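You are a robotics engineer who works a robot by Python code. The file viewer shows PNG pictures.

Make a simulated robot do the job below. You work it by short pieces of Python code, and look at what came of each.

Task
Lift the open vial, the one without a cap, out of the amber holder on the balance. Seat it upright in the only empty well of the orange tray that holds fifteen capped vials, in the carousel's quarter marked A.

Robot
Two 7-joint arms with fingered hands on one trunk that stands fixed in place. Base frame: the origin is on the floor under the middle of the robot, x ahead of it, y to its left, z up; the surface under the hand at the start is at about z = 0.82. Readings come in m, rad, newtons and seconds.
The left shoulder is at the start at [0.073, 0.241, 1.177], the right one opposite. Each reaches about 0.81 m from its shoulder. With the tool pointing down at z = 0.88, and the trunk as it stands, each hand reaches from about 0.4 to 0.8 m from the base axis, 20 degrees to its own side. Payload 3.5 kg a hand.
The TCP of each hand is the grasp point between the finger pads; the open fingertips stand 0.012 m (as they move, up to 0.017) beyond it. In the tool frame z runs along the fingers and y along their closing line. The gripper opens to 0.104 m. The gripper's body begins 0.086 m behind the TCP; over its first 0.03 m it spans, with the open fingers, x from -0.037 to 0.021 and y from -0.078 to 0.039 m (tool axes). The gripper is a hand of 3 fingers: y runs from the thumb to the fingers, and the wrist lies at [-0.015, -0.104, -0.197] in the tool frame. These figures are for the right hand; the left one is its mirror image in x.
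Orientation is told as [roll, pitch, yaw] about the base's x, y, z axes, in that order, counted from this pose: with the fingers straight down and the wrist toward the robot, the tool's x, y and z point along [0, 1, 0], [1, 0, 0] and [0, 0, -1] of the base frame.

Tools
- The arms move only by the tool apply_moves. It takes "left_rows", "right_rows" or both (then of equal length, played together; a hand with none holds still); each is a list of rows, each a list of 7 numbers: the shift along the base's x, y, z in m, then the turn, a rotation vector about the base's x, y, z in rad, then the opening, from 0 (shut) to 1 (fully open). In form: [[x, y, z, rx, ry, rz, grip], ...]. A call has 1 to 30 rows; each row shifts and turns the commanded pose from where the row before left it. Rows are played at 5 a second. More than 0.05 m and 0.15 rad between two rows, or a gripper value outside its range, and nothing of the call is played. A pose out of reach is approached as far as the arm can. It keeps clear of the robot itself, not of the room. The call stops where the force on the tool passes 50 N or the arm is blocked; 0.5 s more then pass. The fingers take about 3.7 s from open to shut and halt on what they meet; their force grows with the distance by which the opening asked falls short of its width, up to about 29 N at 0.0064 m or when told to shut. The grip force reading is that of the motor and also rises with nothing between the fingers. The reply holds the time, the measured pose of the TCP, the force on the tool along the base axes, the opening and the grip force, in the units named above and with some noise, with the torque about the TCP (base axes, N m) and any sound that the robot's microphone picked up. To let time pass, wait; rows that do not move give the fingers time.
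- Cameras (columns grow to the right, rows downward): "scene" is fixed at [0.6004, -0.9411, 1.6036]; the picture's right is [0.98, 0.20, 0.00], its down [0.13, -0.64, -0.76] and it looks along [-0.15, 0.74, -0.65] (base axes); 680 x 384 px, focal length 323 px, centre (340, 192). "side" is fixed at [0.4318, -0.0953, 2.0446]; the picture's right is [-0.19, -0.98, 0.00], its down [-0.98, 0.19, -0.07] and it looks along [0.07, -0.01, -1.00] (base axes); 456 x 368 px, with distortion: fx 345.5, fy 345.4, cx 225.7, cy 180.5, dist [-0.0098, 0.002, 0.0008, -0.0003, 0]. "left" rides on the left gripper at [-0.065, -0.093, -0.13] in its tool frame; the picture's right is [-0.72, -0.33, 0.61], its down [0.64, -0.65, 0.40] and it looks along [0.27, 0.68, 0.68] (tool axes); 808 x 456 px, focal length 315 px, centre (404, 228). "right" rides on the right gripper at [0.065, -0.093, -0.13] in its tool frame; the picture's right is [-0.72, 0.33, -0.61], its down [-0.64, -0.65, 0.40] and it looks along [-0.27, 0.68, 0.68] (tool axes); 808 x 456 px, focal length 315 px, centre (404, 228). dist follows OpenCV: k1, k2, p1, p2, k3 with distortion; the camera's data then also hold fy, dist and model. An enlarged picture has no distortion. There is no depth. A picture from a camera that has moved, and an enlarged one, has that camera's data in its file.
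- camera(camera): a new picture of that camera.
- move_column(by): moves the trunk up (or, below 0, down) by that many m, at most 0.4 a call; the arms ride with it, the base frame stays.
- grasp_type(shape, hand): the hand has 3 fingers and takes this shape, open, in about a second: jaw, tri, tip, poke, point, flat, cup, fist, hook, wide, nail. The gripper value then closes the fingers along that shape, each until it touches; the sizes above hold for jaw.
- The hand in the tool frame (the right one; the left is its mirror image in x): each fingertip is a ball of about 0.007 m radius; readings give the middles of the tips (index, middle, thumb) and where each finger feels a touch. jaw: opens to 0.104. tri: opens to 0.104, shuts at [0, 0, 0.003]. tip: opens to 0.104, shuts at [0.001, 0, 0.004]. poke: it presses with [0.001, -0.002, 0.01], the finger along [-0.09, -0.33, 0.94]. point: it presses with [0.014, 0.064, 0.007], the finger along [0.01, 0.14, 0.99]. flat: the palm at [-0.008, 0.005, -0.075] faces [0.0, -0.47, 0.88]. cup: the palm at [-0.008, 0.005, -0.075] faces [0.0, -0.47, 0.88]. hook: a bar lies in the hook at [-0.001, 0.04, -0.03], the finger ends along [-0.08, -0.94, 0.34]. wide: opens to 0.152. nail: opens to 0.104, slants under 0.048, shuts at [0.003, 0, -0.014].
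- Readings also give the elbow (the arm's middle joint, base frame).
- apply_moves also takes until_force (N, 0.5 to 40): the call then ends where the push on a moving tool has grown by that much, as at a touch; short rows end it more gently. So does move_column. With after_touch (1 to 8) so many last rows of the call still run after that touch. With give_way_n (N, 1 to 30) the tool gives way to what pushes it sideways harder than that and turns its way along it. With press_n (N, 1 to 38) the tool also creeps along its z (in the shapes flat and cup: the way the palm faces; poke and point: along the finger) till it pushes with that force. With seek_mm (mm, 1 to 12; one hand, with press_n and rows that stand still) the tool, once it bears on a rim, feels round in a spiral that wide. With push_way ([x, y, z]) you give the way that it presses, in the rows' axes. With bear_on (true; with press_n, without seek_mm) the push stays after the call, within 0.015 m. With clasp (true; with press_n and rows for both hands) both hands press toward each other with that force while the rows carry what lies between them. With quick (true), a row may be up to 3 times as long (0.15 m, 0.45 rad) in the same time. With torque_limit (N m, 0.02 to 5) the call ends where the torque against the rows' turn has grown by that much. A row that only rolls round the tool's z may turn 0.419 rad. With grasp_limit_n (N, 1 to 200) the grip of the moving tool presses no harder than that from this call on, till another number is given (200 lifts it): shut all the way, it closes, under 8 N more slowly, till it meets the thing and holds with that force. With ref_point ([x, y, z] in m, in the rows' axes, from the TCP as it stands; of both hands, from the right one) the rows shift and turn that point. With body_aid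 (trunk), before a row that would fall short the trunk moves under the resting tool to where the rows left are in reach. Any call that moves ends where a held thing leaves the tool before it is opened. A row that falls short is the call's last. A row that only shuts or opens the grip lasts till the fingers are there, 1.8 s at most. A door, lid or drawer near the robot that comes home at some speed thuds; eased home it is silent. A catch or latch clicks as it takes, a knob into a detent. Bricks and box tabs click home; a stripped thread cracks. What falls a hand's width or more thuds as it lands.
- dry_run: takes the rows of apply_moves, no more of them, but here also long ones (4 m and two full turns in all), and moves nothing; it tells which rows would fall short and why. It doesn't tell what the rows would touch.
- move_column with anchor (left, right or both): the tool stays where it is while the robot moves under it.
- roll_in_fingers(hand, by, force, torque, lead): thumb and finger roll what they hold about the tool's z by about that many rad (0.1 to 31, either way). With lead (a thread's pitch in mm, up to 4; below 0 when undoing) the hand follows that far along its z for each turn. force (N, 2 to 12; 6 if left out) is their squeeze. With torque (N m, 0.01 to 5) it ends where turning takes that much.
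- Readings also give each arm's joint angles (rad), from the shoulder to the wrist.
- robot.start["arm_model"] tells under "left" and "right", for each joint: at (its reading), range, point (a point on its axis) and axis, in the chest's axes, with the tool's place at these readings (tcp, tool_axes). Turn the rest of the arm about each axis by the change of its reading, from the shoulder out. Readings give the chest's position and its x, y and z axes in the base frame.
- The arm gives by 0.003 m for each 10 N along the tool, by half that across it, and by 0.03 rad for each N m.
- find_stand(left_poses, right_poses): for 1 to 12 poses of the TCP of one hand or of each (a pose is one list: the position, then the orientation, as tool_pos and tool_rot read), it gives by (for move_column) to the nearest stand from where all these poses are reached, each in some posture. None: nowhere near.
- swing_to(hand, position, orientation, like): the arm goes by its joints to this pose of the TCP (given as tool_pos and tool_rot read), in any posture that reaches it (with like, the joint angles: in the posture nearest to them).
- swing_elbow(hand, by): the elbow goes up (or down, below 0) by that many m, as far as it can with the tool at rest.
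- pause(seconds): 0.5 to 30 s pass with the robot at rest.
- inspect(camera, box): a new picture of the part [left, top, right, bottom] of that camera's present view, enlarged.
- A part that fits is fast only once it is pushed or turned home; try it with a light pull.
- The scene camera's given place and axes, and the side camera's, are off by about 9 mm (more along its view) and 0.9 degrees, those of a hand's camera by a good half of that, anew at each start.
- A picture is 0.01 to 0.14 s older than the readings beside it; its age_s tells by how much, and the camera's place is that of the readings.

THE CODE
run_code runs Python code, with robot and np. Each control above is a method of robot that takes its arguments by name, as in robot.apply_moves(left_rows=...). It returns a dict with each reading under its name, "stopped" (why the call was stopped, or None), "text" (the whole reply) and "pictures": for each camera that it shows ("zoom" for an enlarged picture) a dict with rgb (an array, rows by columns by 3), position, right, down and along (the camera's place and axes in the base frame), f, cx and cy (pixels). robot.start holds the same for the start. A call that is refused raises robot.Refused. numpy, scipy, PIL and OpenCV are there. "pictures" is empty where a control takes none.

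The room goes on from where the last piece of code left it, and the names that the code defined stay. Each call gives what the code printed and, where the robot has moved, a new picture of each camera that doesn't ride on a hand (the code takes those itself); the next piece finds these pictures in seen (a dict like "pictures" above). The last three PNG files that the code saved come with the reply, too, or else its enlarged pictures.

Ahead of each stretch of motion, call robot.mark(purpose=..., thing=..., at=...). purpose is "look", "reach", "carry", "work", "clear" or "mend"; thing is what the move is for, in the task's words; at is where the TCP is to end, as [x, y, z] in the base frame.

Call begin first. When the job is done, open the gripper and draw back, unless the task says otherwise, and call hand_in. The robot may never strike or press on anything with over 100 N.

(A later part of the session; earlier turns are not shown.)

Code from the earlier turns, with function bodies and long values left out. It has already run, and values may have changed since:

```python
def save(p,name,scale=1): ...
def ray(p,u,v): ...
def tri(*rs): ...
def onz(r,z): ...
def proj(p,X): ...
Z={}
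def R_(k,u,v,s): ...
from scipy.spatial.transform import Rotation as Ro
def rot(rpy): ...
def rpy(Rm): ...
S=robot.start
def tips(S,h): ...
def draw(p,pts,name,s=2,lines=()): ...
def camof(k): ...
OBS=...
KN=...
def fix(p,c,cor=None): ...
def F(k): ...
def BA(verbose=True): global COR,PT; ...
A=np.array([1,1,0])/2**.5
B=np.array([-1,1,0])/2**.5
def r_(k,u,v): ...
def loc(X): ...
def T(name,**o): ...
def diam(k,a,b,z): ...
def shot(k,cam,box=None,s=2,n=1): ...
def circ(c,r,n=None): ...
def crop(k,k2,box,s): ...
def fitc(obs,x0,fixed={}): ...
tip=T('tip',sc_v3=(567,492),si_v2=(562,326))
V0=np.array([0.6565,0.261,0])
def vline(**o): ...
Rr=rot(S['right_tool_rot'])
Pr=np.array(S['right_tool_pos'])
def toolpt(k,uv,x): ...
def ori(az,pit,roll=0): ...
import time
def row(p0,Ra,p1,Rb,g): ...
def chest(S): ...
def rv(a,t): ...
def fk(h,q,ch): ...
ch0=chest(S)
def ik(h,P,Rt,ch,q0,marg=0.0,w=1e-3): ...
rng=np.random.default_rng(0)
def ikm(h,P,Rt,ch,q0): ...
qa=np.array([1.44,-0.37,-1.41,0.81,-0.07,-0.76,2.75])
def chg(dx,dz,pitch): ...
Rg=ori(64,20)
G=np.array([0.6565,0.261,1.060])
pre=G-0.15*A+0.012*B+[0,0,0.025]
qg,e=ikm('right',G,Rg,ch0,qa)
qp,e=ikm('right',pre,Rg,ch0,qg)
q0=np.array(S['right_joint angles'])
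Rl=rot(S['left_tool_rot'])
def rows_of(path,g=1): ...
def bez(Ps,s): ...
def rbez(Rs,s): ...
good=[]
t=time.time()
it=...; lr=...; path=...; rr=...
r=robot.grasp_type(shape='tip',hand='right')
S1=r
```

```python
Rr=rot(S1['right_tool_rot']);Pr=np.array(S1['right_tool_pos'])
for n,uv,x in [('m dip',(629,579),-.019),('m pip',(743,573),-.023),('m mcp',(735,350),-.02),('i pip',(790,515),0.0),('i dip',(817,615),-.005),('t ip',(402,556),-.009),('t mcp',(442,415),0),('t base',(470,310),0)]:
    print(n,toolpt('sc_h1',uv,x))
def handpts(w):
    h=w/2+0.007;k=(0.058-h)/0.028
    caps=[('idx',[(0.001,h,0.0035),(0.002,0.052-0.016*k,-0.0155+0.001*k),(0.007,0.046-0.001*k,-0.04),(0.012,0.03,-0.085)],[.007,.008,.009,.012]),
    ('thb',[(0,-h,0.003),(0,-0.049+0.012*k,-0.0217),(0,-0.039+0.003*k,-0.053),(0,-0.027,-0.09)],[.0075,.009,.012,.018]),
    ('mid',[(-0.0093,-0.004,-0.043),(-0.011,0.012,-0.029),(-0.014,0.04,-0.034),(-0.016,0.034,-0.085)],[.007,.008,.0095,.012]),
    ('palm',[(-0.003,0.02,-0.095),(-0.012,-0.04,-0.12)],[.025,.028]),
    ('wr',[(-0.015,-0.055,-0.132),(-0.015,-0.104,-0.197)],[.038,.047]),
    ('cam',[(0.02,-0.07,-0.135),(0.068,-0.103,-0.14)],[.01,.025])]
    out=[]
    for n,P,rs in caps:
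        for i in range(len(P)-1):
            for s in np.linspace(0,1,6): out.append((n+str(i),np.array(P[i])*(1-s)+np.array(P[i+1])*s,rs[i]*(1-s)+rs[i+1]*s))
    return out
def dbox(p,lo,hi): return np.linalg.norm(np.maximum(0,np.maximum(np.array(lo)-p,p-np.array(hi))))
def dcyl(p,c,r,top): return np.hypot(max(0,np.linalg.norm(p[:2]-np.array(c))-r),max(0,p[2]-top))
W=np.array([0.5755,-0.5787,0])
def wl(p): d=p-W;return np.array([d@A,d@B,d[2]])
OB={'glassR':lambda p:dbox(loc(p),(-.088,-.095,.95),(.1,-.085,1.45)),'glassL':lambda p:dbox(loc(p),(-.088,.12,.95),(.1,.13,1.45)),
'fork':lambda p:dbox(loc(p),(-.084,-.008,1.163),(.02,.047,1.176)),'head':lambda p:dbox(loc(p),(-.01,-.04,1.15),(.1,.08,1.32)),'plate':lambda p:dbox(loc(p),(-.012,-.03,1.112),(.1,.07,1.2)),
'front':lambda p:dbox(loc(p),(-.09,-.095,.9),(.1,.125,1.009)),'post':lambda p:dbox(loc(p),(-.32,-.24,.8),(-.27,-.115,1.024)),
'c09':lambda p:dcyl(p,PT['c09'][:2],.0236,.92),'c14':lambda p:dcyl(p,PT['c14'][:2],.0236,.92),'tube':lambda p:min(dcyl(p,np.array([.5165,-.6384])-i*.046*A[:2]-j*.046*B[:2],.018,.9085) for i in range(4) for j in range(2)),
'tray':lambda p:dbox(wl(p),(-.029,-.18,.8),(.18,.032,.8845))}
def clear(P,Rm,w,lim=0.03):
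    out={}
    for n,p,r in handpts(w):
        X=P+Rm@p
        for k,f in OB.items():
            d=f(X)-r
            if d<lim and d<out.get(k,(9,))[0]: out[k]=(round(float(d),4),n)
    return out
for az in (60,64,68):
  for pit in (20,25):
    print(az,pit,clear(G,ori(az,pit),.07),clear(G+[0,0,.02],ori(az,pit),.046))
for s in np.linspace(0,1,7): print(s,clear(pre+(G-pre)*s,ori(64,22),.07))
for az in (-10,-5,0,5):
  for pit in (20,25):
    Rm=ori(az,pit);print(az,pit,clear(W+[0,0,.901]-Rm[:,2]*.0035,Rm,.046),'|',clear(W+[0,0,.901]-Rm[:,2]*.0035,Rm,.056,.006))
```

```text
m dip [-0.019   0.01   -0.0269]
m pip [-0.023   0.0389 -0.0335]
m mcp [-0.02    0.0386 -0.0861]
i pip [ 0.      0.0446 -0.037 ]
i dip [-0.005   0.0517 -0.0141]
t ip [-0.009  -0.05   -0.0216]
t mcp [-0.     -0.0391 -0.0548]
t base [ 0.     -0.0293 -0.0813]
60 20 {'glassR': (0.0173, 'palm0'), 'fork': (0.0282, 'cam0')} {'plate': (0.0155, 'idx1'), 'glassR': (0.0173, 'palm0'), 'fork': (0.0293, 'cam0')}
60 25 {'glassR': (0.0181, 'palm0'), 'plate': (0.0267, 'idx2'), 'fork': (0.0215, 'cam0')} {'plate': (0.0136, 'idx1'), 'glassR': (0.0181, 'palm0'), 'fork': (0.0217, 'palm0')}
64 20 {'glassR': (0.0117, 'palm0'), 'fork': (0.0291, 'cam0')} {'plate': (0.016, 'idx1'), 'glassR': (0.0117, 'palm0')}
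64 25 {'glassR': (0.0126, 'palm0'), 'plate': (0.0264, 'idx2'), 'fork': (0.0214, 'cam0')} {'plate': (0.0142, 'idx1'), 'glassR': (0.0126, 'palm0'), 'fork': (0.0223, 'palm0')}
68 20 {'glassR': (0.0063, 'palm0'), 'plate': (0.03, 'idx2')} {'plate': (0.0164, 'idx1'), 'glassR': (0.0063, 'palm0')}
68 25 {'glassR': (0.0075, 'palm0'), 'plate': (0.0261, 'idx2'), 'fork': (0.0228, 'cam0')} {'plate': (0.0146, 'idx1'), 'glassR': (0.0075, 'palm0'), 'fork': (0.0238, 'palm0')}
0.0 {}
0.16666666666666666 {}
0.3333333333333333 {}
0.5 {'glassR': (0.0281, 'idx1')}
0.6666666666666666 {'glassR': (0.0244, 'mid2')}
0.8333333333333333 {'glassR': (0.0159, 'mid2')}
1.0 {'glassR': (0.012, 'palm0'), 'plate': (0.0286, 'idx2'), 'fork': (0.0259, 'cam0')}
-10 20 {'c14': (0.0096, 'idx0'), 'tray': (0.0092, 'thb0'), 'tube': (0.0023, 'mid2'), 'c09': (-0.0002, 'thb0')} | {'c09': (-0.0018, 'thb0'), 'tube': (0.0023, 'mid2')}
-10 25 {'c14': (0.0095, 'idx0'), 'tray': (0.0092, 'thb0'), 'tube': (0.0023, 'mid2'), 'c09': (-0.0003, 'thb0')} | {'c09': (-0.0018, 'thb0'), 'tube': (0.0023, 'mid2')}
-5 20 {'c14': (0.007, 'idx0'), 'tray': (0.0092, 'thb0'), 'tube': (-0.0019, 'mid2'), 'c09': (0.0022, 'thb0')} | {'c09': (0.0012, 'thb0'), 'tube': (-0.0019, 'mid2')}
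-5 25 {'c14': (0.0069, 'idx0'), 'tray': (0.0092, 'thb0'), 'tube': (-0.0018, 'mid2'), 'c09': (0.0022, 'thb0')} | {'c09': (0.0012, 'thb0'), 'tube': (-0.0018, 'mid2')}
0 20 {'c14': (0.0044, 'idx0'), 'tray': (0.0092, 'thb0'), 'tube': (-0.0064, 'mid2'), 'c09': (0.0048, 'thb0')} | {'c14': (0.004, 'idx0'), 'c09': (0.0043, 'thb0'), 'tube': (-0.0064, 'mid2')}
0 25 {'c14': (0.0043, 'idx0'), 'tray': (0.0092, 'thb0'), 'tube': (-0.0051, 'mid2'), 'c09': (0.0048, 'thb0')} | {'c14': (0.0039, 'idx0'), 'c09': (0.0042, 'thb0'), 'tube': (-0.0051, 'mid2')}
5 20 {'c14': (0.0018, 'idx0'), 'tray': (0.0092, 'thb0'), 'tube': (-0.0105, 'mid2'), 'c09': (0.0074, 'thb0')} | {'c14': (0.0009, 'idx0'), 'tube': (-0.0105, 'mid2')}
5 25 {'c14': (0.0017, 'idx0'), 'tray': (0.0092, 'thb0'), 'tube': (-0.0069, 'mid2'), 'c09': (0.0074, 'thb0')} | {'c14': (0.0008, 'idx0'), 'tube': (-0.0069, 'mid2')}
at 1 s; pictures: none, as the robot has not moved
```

```python
for az in (-8,-5,-2):
  for pit in (22,25,28):
    Rm=ori(az,pit);P=W+[0,0,.9115]-Rm[:,2]*.0035-0.001*ori(az,0)[:,2];print(az,pit,clear(P,Rm,.042),'|',clear(P,Rm,.054,.006))
for az,pit in [(64,25),(66,25),(66,27)]:
    Rm=ori(az,pit);P=V0+[0,0,1.072]-Rm[:,2]*.0035
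    print(az,pit,clear(P,Rm,.066),clear(P+[0,0,.02],Rm,.042),ikm('right',P+[0,0,.02],Rm,ch0,qa)[0])
Rg=ori(65,25);G=V0+[0,0,1.072]-Rg[:,2]*.0035
pre=G-0.125*A+0.008*B+[0,0,0.012]
def test(C,o,n=22):
    path=[(bez([Pr,C,pre],s),rbez([Rr,ori(*o),Rg],s)) for s in np.linspace(0,1,n+1)]
    rr=rows_of(path+[(G,Rg),(G+[0,0,.022],Rg)])
    lr=[[-0.01,0.034,0,0,0,0,1]]*10+[[0,0,0,0,0,0,1]]*(len(rr)-10)
    r=robot.dry_run(right_rows=rr,left_rows=lr)
    return 'right hand would fall short' not in r,r['text']
for ln,an,C,o in good:
    k=[test(C+rng.normal(0,.015,3),np.array(o)+rng.normal(0,3,3),int(rng.integers(18,28)))[0] for i in range(10)]
    print(round(ln,3),C,np.round(o),sum(k))
print(test(good[5][2],good[5][3]))
```

```text
-8 22 {'c14': (0.0096, 'idx0'), 'tray': (0.0197, 'thb0'), 'tube': (0.002, 'mid1'), 'c09': (0.0024, 'thb0')} | {'c09': (0.0006, 'thb0'), 'tube': (0.002, 'mid1')}
-8 25 {'c14': (0.0095, 'idx0'), 'tray': (0.0197, 'thb0'), 'tube': (0.003, 'mid2'), 'c09': (0.0024, 'thb0')} | {'c09': (0.0006, 'thb0'), 'tube': (0.003, 'mid2')}
-8 28 {'c14': (0.0095, 'idx0'), 'tray': (0.0197, 'thb0'), 'tube': (0.0042, 'mid2'), 'c09': (0.0024, 'thb0')} | {'c09': (0.0006, 'thb0'), 'tube': (0.0042, 'mid2')}
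-5 22 {'c14': (0.0081, 'idx0'), 'tray': (0.0197, 'thb0'), 'tube': (0.001, 'mid2'), 'c09': (0.0038, 'thb0')} | {'c09': (0.0023, 'thb0'), 'tube': (0.001, 'mid2')}
-5 25 {'c14': (0.008, 'idx0'), 'tray': (0.0197, 'thb0'), 'tube': (0.002, 'mid2'), 'c09': (0.0038, 'thb0')} | {'c09': (0.0023, 'thb0'), 'tube': (0.002, 'mid2')}
-5 28 {'c14': (0.008, 'idx0'), 'tray': (0.0197, 'thb0'), 'tube': (0.0033, 'mid2'), 'c09': (0.0038, 'thb0')} | {'c09': (0.0023, 'thb0'), 'tube': (0.0033, 'mid2')}
-2 22 {'c14': (0.0066, 'idx0'), 'tray': (0.0197, 'thb0'), 'tube': (-0.0005, 'mid2'), 'c09': (0.0052, 'thb0')} | {'c09': (0.0041, 'thb0'), 'tube': (-0.0005, 'mid2')}
-2 25 {'c14': (0.0066, 'idx0'), 'tray': (0.0197, 'thb0'), 'tube': (0.0014, 'mid2'), 'c09': (0.0052, 'thb0')} | {'c09': (0.0041, 'thb0'), 'tube': (0.0014, 'mid2')}
-2 28 {'c14': (0.0065, 'idx0'), 'tray': (0.0197, 'thb0'), 'tube': (0.0028, 'mid2'), 'c09': (0.0052, 'thb0')} | {'c09': (0.0041, 'thb0'), 'tube': (0.0028, 'mid2')}
64 25 {'plate': (0.0207, 'idx1'), 'glassR': (0.0116, 'palm0'), 'fork': (0.0261, 'cam0')} {'plate': (0.0053, 'idx1'), 'glassR': (0.0116, 'palm0'), 'head': (0.027, 'idx2'), 'fork': (0.0125, 'palm0')} [ 1.6814 -0.3549 -1.5657  0.8211  0.4345 -0.8084  2.5357]
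66 25 {'plate': (0.0209, 'idx1'), 'glassR': (0.0089, 'palm0'), 'fork': (0.0273, 'cam0')} {'plate': (0.0053, 'idx0'), 'glassR': (0.0089, 'palm0'), 'head': (0.0265, 'idx2'), 'fork': (0.0134, 'palm0')} [ 1.682  -0.3369 -1.5661  0.8305  0.4547 -0.7698  2.5077]
66 27 {'plate': (0.0199, 'idx1'), 'glassR': (0.0094, 'palm0'), 'fork': (0.0246, 'cam0')} {'plate': (0.0048, 'idx0'), 'glassR': (0.0094, 'palm0'), 'head': (0.0247, 'idx2'), 'fork': (0.0097, 'palm0')} [ 1.6995 -0.351  -1.569   0.8053  0.5137 -0.7794  2.4509]
0.627 [ 0.5392 -0.3913  1.0766] [ 80.  -1. -30.] 10
0.663 [ 0.5603 -0.4767  1.1029] [ 49.   3. -29.] 10
0.645 [ 0.4271 -0.4761  1.0877] [62. 37. -2.] 9
0.613 [ 0.5129 -0.4517  1.2231] [ 40.   3. -25.] 10
0.724 [ 0.5908 -0.5444  1.0513] [ 14.  22. -29.] 9
0.608 [ 0.5263 -0.4193  1.1797] [56.  6. -2.] 4
0.679 [ 0.5151 -0.5499  1.1551] [ 52.  -2. -15.] 10
0.688 [ 0.5767 -0.5414  1.1775] [73. -3. -7.] 2
(False, 'right hand would fall short: row 19, 20, 21, 22, 23, 24 (row 19: joint 1, 2, 7 at its end (1 is at the shoulder); short by 0.019 m and 0.0 rad; another posture of the arm reaches the last pose; with body_aid the robot looks for a place from which the rows are in reach)\nleft fingertips at the last pose, as now bent (base frame): [[0.42, 0.363, 1.231], [0.421, 0.38, 1.23], [0.303, 0.369, 1.232]]\nright fingertips at the last pose, as now bent (base frame): [[0.709, 0.236, 1.095], [0.633, 0.221, 1.105], [0.602, 0.284, 1.095]]')
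at 1 s; pictures: scene, side
```

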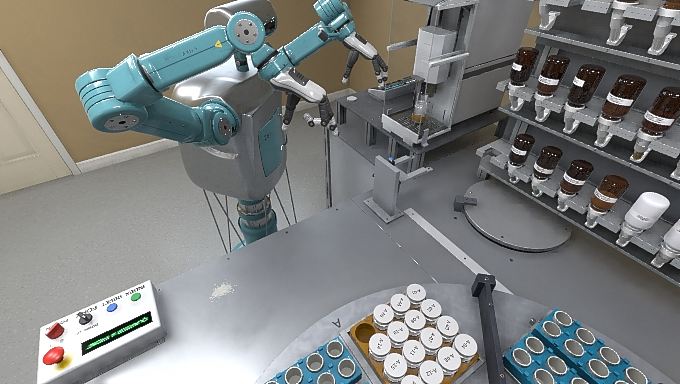

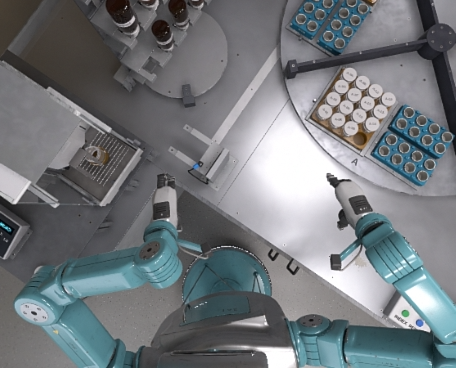

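```python
Rg=ori(65,26);G=V0+[0,0,1.072]-Rg[:,2]*.0035
pre=G-0.12*A+0.008*B+[0,0,0.008]
C=np.array([0.52,-0.46,1.2]);o=(42,3,-26);n=26
ss=np.linspace(0,1,n+1);ss=ss+0.5*ss*ss*(1-ss)*1.4
path=[(bez([Pr,C,pre],s),rbez([Rr,ori(*o),Rg],s)) for s in ss]
for p,Rm in path:
    c=clear(p,Rm,.08,.05)
    if c: print(p,c)
rr=rows_of(path)
for i,x in enumerate(rr): x[6]=1-(1-0.66)*min(1,(i+1)/10)
Pl=np.array(S1['left_tool_pos']);Ltar=np.array([0.345,0.33,1.245])
sl=np.clip(np.arange(n+1)/13,0,1);sl=sl*sl*(3-2*sl)
lr=rows_of([(bez([Pl,[0.40,0.15,1.24],Ltar],s),Rl) for s in sl])
print(np.linalg.norm(np.array(rr)[:,:3],axis=1).max(),np.linalg.norm(np.array(rr)[:,3:6],axis=1).max(),np.linalg.norm(np.array(lr)[:,:3],axis=1).max())
d=robot.dry_run(right_rows=rr+rows_of([(pre,Rg),(G,Rg),(G+[0,0,.022],Rg)],.66),left_rows=lr+[[0]*6+[1]]*2);print(d['text'])
if 'would fall short' not in d['text']:
    robot.mark(purpose='reach',thing='the open vial',at=G.tolist())
    S2=robot.apply_moves(right_rows=rr,left_rows=lr);print(S2['text'])
    shot('R2','right',n=2);draw(F('R2'),list(tips(S2,'right'))+[tip],'a.png',2,[circ(V0+[0,0,1.078],.021),circ(V0+[0,0,1.0314],.028)])
    shot('L2','left',n=2);draw(F('L2'),list(tips(S2,'right'))+[tip],'b.png',2,[circ(V0+[0,0,1.078],.021),circ(V0+[0,0,1.0314],.028)])
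```

```text
[0.5618 0.14   1.0888] {'glassR': (0.0443, 'idx0')}
[0.5634 0.1618 1.0847] {'glassR': (0.0404, 'idx0')}
[0.5647 0.179  1.0815] {'glassR': (0.0444, 'idx0')}
0.036901174445740974 0.11982674735453175 0.037610016302710964
every row is in reach
left fingertips at the last pose, as now bent (base frame): [[0.404, 0.324, 1.241], [0.405, 0.341, 1.24], [0.287, 0.33, 1.242]]
right fingertips at the last pose, as now bent (base frame): [[0.709, 0.235, 1.095], [0.633, 0.22, 1.106], [0.602, 0.284, 1.095]]
clock: 6.6
left_tool_pos: [0.3457, 0.3294, 1.2431]
left_tool_rot: [0.0, 0.0, 0.002]
left_force: [1.1, 0.6, 0.5]
left_ft_torque: [0.0, -0.03, 0.03]
left_grip_width: 0.1039
left_grasp_force: 0.0
left_shape: jaw
left_fingertips: [[-0.0058, 0.0582, 0.0027], [0.0112, 0.0589, 0.0036], [-0.0003, -0.0587, 0.0017]]
left_joint angles: [2.41, 1.316, -1.22, 2.142, -1.34, 1.895, -2.276]
left_elbow: [0.1489, 0.5285, 1.2503]
right_tool_pos: [0.5638, 0.1786, 1.0824]
right_tool_rot: [1.121, 0.0, -0.438]
right_force: [1.3, 0.3, -0.4]
right_ft_torque: [0.01, 0.02, 0.01]
right_grip_width: 0.0683
right_grasp_force: 0.0
right_shape: tip
right_fingertips: [[-0.0001, 0.0409, 0.0039], [-0.0085, -0.0031, -0.0475], [0.0003, -0.0421, 0.003]]
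right_joint angles: [1.164, -0.086, -1.068, 1.655, 0.021, -1.295, 2.152]
right_elbow: [0.3352, -0.1872, 1.0335]
left joints allow a turn about the tool's z of: [0.698, -0.698]
right joints allow a turn about the tool's z of: [1.571, -6.283]
trunk travel left (down, up): [-0.274, 0.48]
chest position: [0.054, 0.0001, 1.1808]
chest axes: [[0.9888, 0.0, -0.1489], [0.0, 1.0, 0.0002], [0.1489, -0.0002, 0.9888]]
at 7 s; pictures: scene, side, a.png, b.png
```

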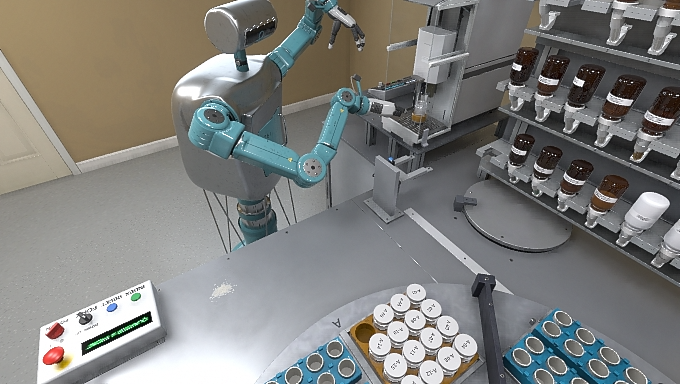

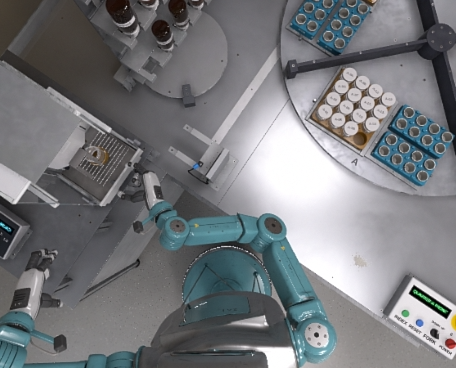

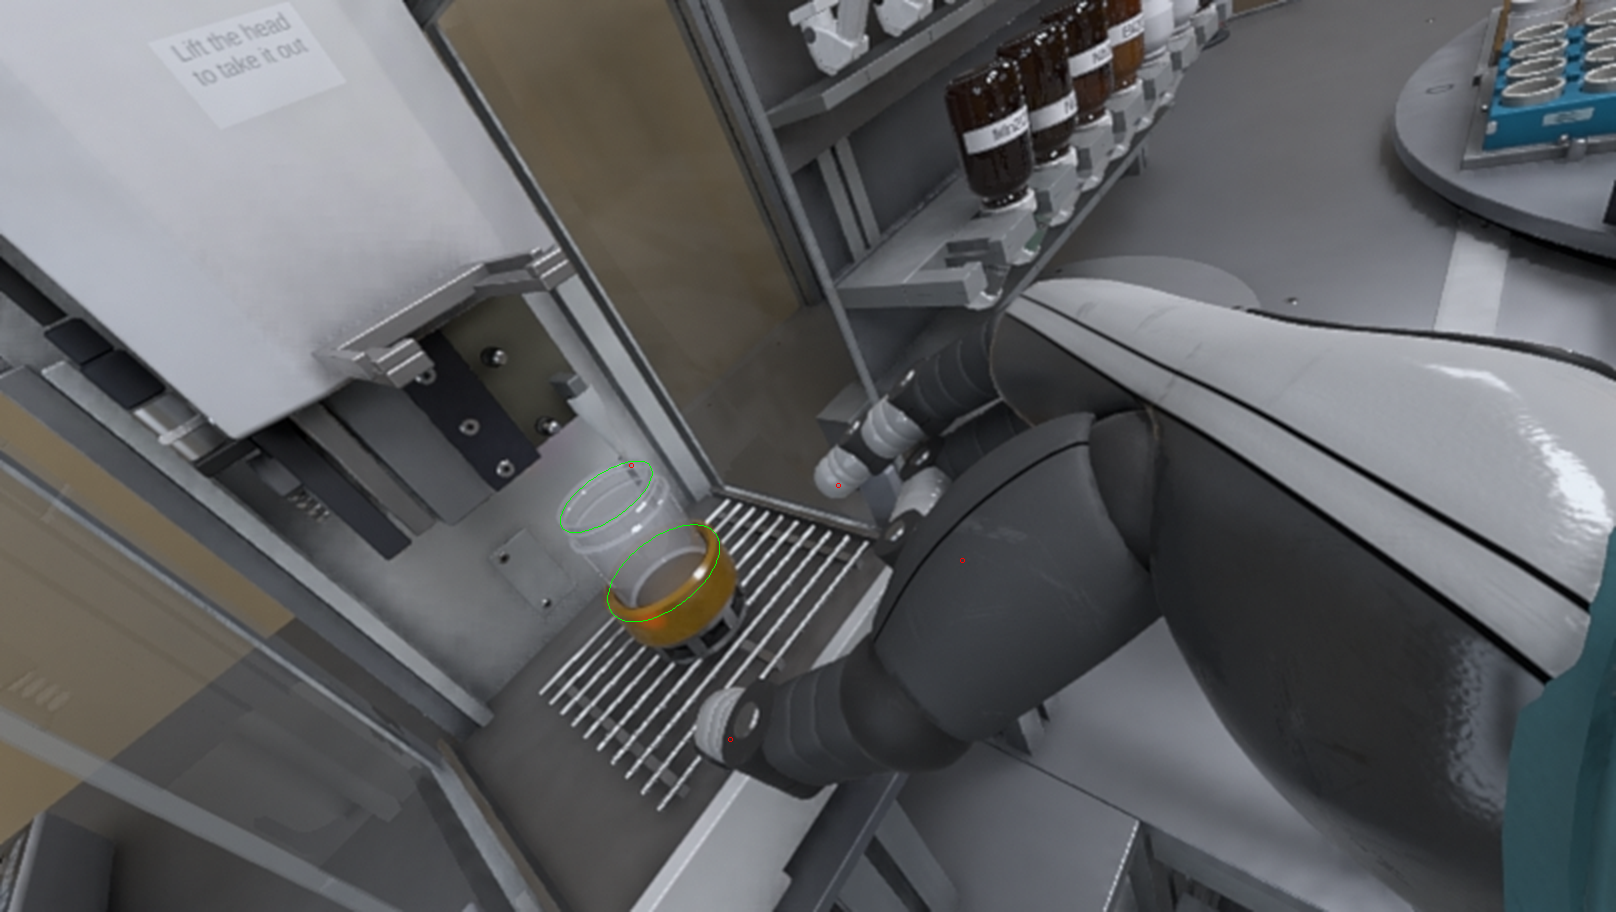

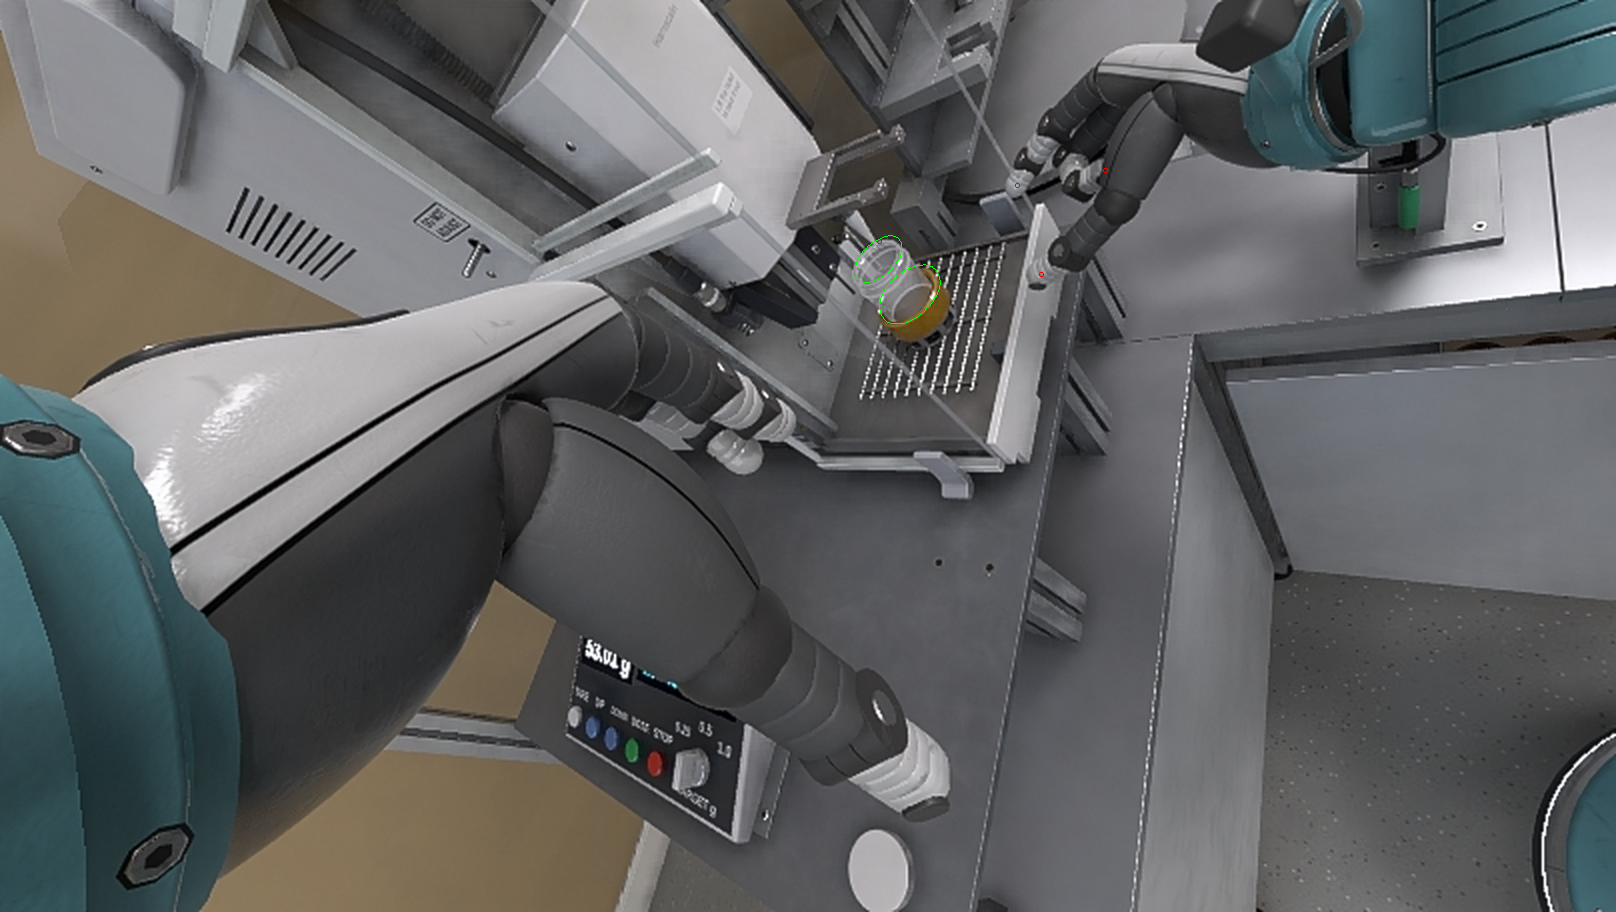

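```python
shot('R2z','right',[200,150,440,340],n=4);shot('L2z','left',[380,60,560,190],n=4);shot('sc_2','scene',[350,70,450,135],n=2)
save(Z['R2z'],'a.png',2);save(Z['L2z'],'b.png',2);draw(F('sc_2'),tips(S2,'right'),'c.png')
```

```text
at 7 s; pictures: a.png, b.png, c.png
```

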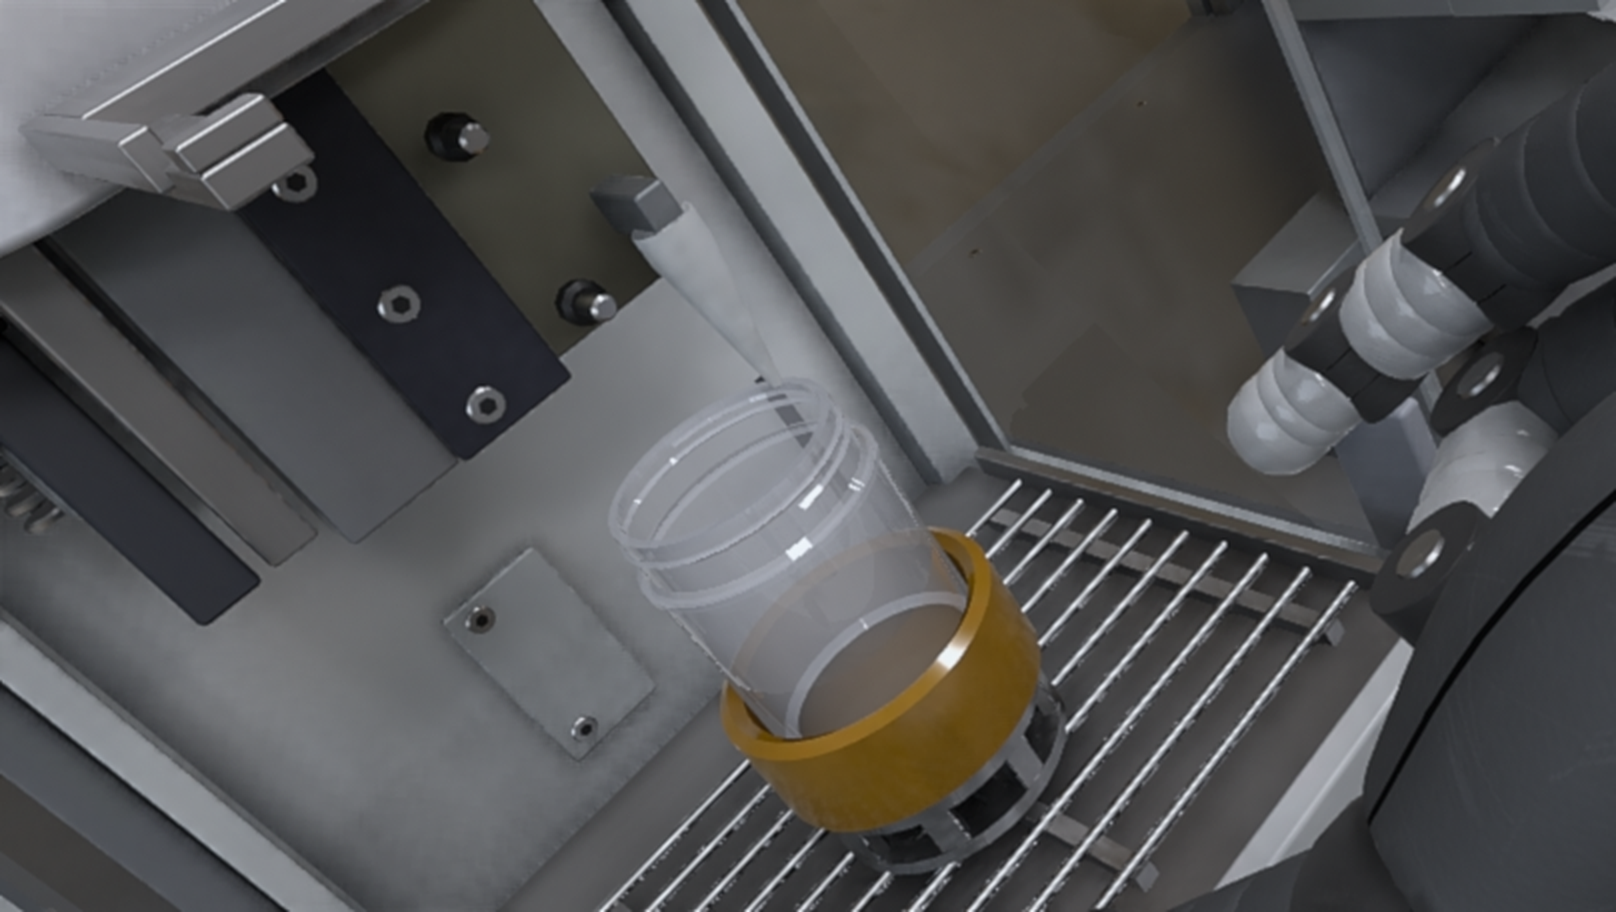

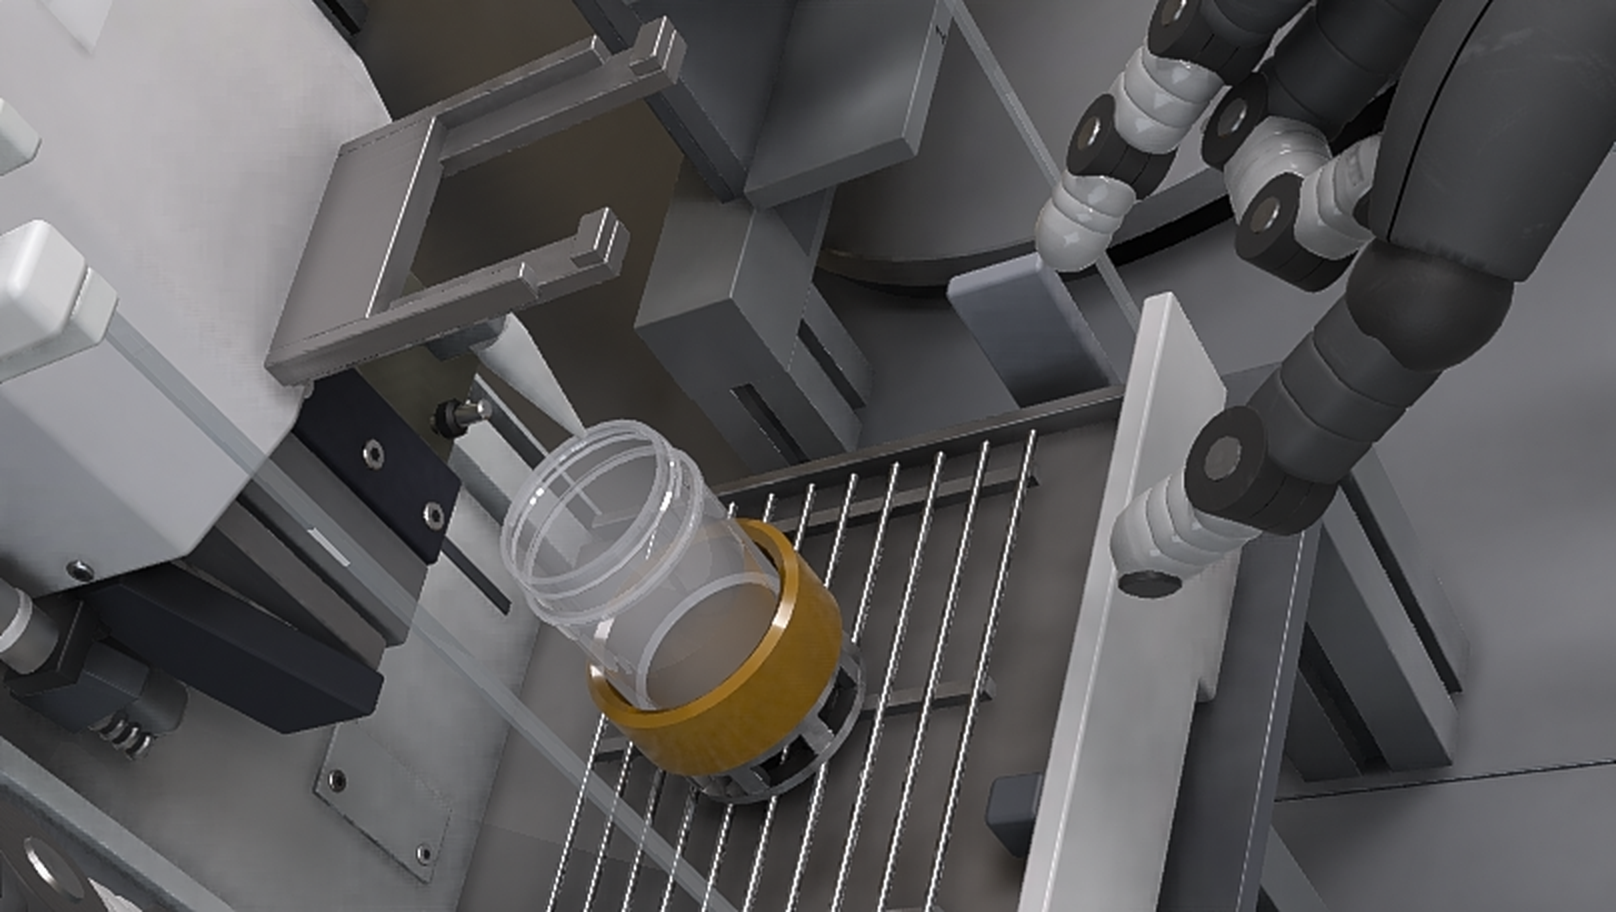

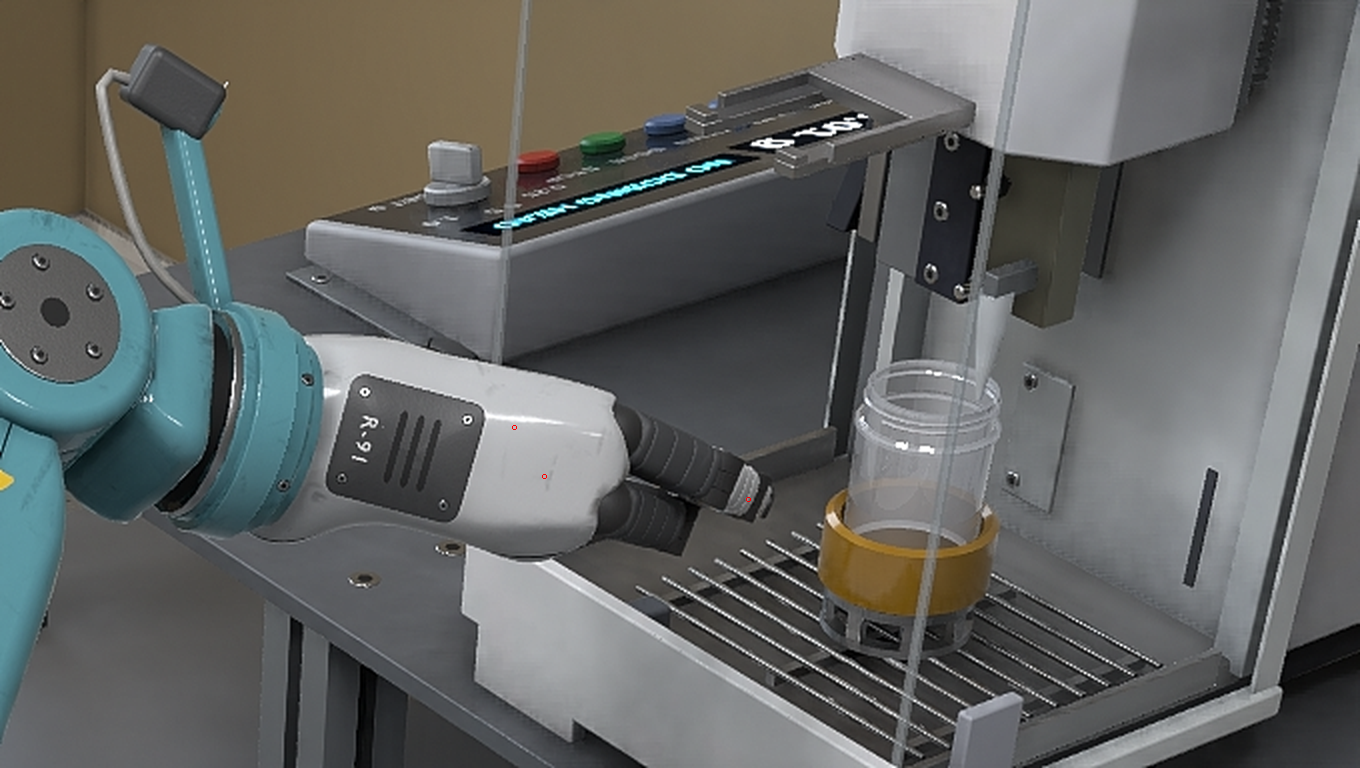

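```python
OBS.update({'ps_mid':dict(sc_2=(940,211),R2z=(399,304),L2z=(373,453)),'ps_low':dict(sc_2=(931,273),R2z=(486,405),L2z=(433,515)),
'pin':dict(sc_2=(960,292),R2z=(602,308),L2z=(484,408)),'bk1':dict(sc_2=(1031,381),R2z=(481,619),L2z=(337,780)),'bk2':dict(sc_2=(1013,479),R2z=(584,729),L2z=(424,853)),
'cone':dict(sc_v3=(567,492),si_v2=(562,326),L2z=(585,437)),'grR':dict(R2z=(1353,585),L2z=(1033,432),si_bal=(823,258)),
'grL':dict(sc_bal=(405,478),si_bal=(517,702),R2=(660,808))})
OBS['scL1']['L2']=(989,568);OBS['scL2']['L2']=(938,563);OBS['bsa']['L2']=(1480,226);OBS['te']['R2']=(1292,300)
OBS.pop('rim');OBS.pop('hold')
t2=tips(S2,'right');KN+=[(t2[0],'L2z',(1070,236)),(t2[2],'L2z',(1150,548)),(t2[0],'R2z',(1277,425))]
BA()
RIM=dict(sc_v3=[(465,396),(309,450),(618,478),(380,402),(560,413)],si_v2=[(722,500),(450,748),(300,650),(690,380),(600,296),(300,365)],R2z=[(610,510),(660,438),(740,390),(800,378)],L2z=[(503,530),(540,462),(620,420)])
HO=dict(sc_v3=[(211,748),(615,778),(420,858),(300,838),(540,843),(240,706),(595,735)],si_v2=[(984,590),(690,888),(700,298),(920,400),(915,775),(510,836),(377,630)],R2z=[(721,710),(790,760),(900,717),(991,580),(950,529)],L2z=[(588,680),(660,727),(760,672),(801,590),(760,521)])
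rim=fitc(RIM,[.655,.257,1.08,.021]);ho=fitc(HO,[.655,.257,1.03,.028]);print(rim,ho)
V0=np.r_[(rim[0][:2]+ho[0][:2])/2,0]
for n in ['ps_low','pin','cone','ftR','ftL']: print(n,loc(PT[n]))
T('olive corner',sc_2=(1043,327),R2z=(662,278))
T('plate corner',sc_2=(964,305),R2z=(569,377),L2z=(460,483))
T('fork tip low',R2z=(228,210),L2z=(615,276))
print('glassR',vline(sc_bal=(640,490),R2z=(1320,130)),vline(sc_bal=(640,490),L2z=(1010,100)))
print(fitc(dict(sc_v3=[(410,787),(300,806),(520,826),(350,791)],si_v2=[(535,560),(580,468),(680,408),(620,434)],R2z=[(800,715),(850,640),(930,603)],L2z=[(648,680),(680,620),(745,584)]),[.655,.257,1.01,.021],{0:V0[0],1:V0[1]}))
```

```text
{'scene': array([-0.0023, -0.0104, -0.0154,  0.0066, -0.0117,  0.0044]), 'side': array([ 0.0029, -0.0021, -0.0082,  0.0025, -0.0107,  0.0021]), 'left': array([ 0.0001,  0.0032, -0.0065,  0.0032, -0.005 ,  0.0089]), 'right': array([-0.001 ,  0.0024,  0.004 ,  0.008 ,  0.0039,  0.0036])} 30.2769423062625
pinL [0.643  0.0457 0.9718] [0.001  0.0008 0.0011]
pinR [ 0.704  -0.0148  0.9718] [0.001  0.0008 0.0011]
bsa [ 0.5084 -0.0673  0.8324] [0.001  0.001  0.0011]
bsb [ 0.5872 -0.1458  0.8322] [0.001  0.001  0.0013]
tc [ 0.4049 -0.1219  0.8216] [0.001  0.001  0.0013]
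s1 [ 0.673  -0.0951  0.825 ] [0.0012 0.0011 0.0016]
s2 [ 0.8355 -0.2601  0.8248] [0.0015 0.0011 0.0017]
td [ 0.8187 -0.0831  0.8215] [0.0013 0.001  0.0013]
te [ 0.9733 -0.2362  0.8215] [0.0015 0.0011 0.0014]
d1 [0.8746 0.0331 0.8514] [0.0014 0.001  0.0014]
d2 [ 0.9495 -0.1724  0.8515] [0.0016 0.001  0.0016]
scR [0.6707 0.1367 0.9458] [0.0011 0.001  0.0011]
scL1 [0.4679 0.3489 0.9461] [0.0011 0.001  0.0012]
scL2 [0.4973 0.3794 0.9461] [0.0012 0.0012 0.0012]
arm [ 0.8558 -0.4002  0.9233] [0.0013 0.001  0.0013]
c01 [ 0.6825 -0.4724  0.9186] [0.0011 0.0012 0.0014]
c04 [ 0.7905 -0.5814  0.9189] [0.0013 0.0013 0.0015]
c09 [ 0.6097 -0.5449  0.9188] [0.001  0.0013 0.0015]
c14 [ 0.6096 -0.6168  0.919 ] [0.0011 0.0014 0.0016]
c15 [ 0.6462 -0.6535  0.9184] [0.0011 0.0014 0.0016]
fbR [0.6568 0.2512 1.1739] [0.001  0.0011 0.0011]
fbL [0.6198 0.2873 1.1744] [0.001  0.0011 0.0011]
ftR [0.6014 0.2033 1.1729] [0.001  0.0011 0.0011]
ftL [0.5728 0.2318 1.1736] [0.001  0.0011 0.0011]
post1 [ 0.5239 -0.057   1.023 ] [0.001  0.0007 0.0011]
post2 [ 0.5982 -0.1302  1.0223] [0.0009 0.0007 0.001 ]
ps_mid [0.6527 0.2868 1.1264] [0.0011 0.0007 0.0007]
ps_low [0.653  0.287  1.1053] [0.0011 0.0008 0.0008]
pin [0.6618 0.2648 1.1093] [0.0011 0.0007 0.0008]
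bk1 [0.6953 0.3518 1.0423] [0.0013 0.001  0.001 ]
bk2 [0.695  0.352  1.0053] [0.0013 0.001  0.001 ]
cone [0.6726 0.2525 1.0783] [0.001  0.0008 0.001 ]
grR [0.6693 0.1749 0.9908] [0.0012 0.0008 0.0012]
grL [0.5703 0.2731 0.9915] [0.0011 0.001  0.0013]
[('c09', 'R0', array([0.8, 1.9])), ('post1', 'sc_st', array([-1.9,  0.6])), ('tip', 'R0', array([-0.4, -2.8]))]
(array([0.6583, 0.2621, 1.0775, 0.0211]), np.float64(0.00042)) (array([0.658 , 0.2626, 1.0308, 0.0283]), np.float64(0.00049))
ps_low [0.0138 0.0211 1.1053]
pin [ 0.0044 -0.0008  1.1093]
cone [ 0.0033 -0.0172  1.0783]
ftR [-0.0819 -0.0016  1.1729]
ftL [-0.0819  0.0388  1.1736]
olive corner [0.6898 0.2675 1.0989] loc [ 0.026  -0.0187  1.0989] [0.0004 0.0004]
plate corner [0.6644 0.2791 1.0989] loc [0.0163 0.0074 1.0989] [0.0002 0.0004 0.0004]
fork tip low [0.5704 0.2358 1.1674] loc [-0.0808  0.0433  1.1674] [0.0002 0.0002]
glassR (array([0.6608, 0.1462, 0.    ]), array([-0.0802, -0.084 ,  0.    ])) (array([0.6608, 0.1454, 0.    ]), array([-0.0808, -0.0846,  0.    ]))
(array([0.6581, 0.2623, 1.0175, 0.0198]), np.float64(0.00045))
at 7 s; pictures: none, as the robot has not moved
```

```python
def pose(Sx): return np.array(Sx['right_tool_pos']),rot(Sx['right_tool_rot'])
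def ease(n): s=np.linspace(0,1,n+1);return s*s*(3-2*s)
OB['glassR']=lambda p:dbox(loc(p),(-.084,-.09,.95),(.1,-.082,1.45))
OB['plate']=lambda p:min(dbox(loc(p),(.015,.006,1.0985),(.1,.07,1.2)),dbox(loc(p),(.025,-.02,1.0985),(.1,.07,1.2)))
OB['fork']=lambda p:dbox(loc(p),(-.084,-.008,1.166),(.02,.047,1.176))
Rg=ori(65,26);G=V0+[0,0,1.0712]-Rg[:,2]*.0037
P2,R2=pose(S2)
path=[(bez([P2,G-0.04*ori(52,8)[:,2],G],s),rbez([R2,Rg],s)) for s in ease(12)]
for p,Rm in path[6:]: print(clear(p,Rm,.068,.02))
print(clear(G+[0,0,.0185],Rg,.043,.02))
rr=rows_of(path,.62)
d=robot.dry_run(right_rows=rr+[[0,0,.02,0,0,0,.62]]);print(d['text'])
if 'would fall short' not in d['text']:
    robot.mark(purpose='reach',thing='the open vial',at=G.tolist())
    S3=robot.apply_moves(right_rows=rr);print(S3['text']);print(G,rpy(Rg))
    cs=[circ(V0+[0,0,1.0775],.021),circ(V0+[0,0,1.0308],.028)]
    shot('R3','right',[260,170,560,400],n=2);draw(F('R3'),tips(S3,'right'),'a.png',2,cs)
    shot('L3','left',[380,60,560,190],n=2);draw(F('L3'),tips(S3,'right'),'b.png',2,cs)
    shot('sc_3','scene',[370,70,460,135],n=2);draw(F('sc_3'),tips(S3,'right'),'c.png',2,cs)
```

```text
{'glassR': (0.0171, 'idx2')}
{'glassR': (0.0127, 'mid2')}
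{'glassR': (0.0093, 'mid2')}
{'glassR': (0.0072, 'palm0')}
{'glassR': (0.0068, 'palm0')}
{'glassR': (0.0072, 'palm0')}
{'glassR': (0.0074, 'palm0')}
{'plate': (0.0112, 'idx0'), 'glassR': (0.0074, 'palm0'), 'fork': (0.0153, 'palm0')}
every row is in reach
right fingertips at the last pose, as now bent (base frame): [[0.696, 0.245, 1.09], [0.635, 0.218, 1.105], [0.62, 0.279, 1.091]]
clock: 9.3
left_tool_pos: [0.3458, 0.3296, 1.243]
left_tool_rot: [0.0, 0.0, 0.002]
left_force: [0.0, -0.1, -0.2]
left_ft_torque: [0.02, 0.02, 0.01]
left_grip_width: 0.1039
left_grasp_force: 0.0
left_shape: jaw
left_fingertips: [[-0.0058, 0.0582, 0.0027], [0.0112, 0.0589, 0.0036], [-0.0003, -0.0587, 0.0017]]
left_joint angles: [2.45, 1.321, -1.269, 2.143, -1.337, 1.881, -2.279]
left_elbow: [0.1433, 0.5242, 1.2517]
right_tool_pos: [0.6579, 0.2596, 1.0721]
right_tool_rot: [1.122, 0.001, -0.434]
right_force: [-0.1, -0.8, -0.6]
right_ft_torque: [0.02, -0.02, 0.0]
right_grip_width: 0.0653
right_grasp_force: 0.0
right_shape: tip
right_fingertips: [[-0.0006, 0.0389, 0.0044], [-0.0094, -0.0041, -0.0463], [-0.0004, -0.0406, 0.0026]]
right_joint angles: [1.574, -0.374, -1.438, 0.768, 0.33, -0.778, 2.423]
right_elbow: [0.3401, -0.1055, 1.1437]
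right joints allow a turn about the tool's z of: [0.0, -0.873]
trunk travel left (down, up): [-0.274, 0.48]
chest position: [0.0539, -0.0005, 1.1804]
chest axes: [[0.989, 0.0, -0.1482], [0.0, 1.0, -0.0001], [0.1482, 0.0001, 0.989]]
[0.6567 0.2593 1.0728] [ 1.117   0.     -0.4363]
at 9 s; pictures: scene, side, a.png, b.png, c.png
```

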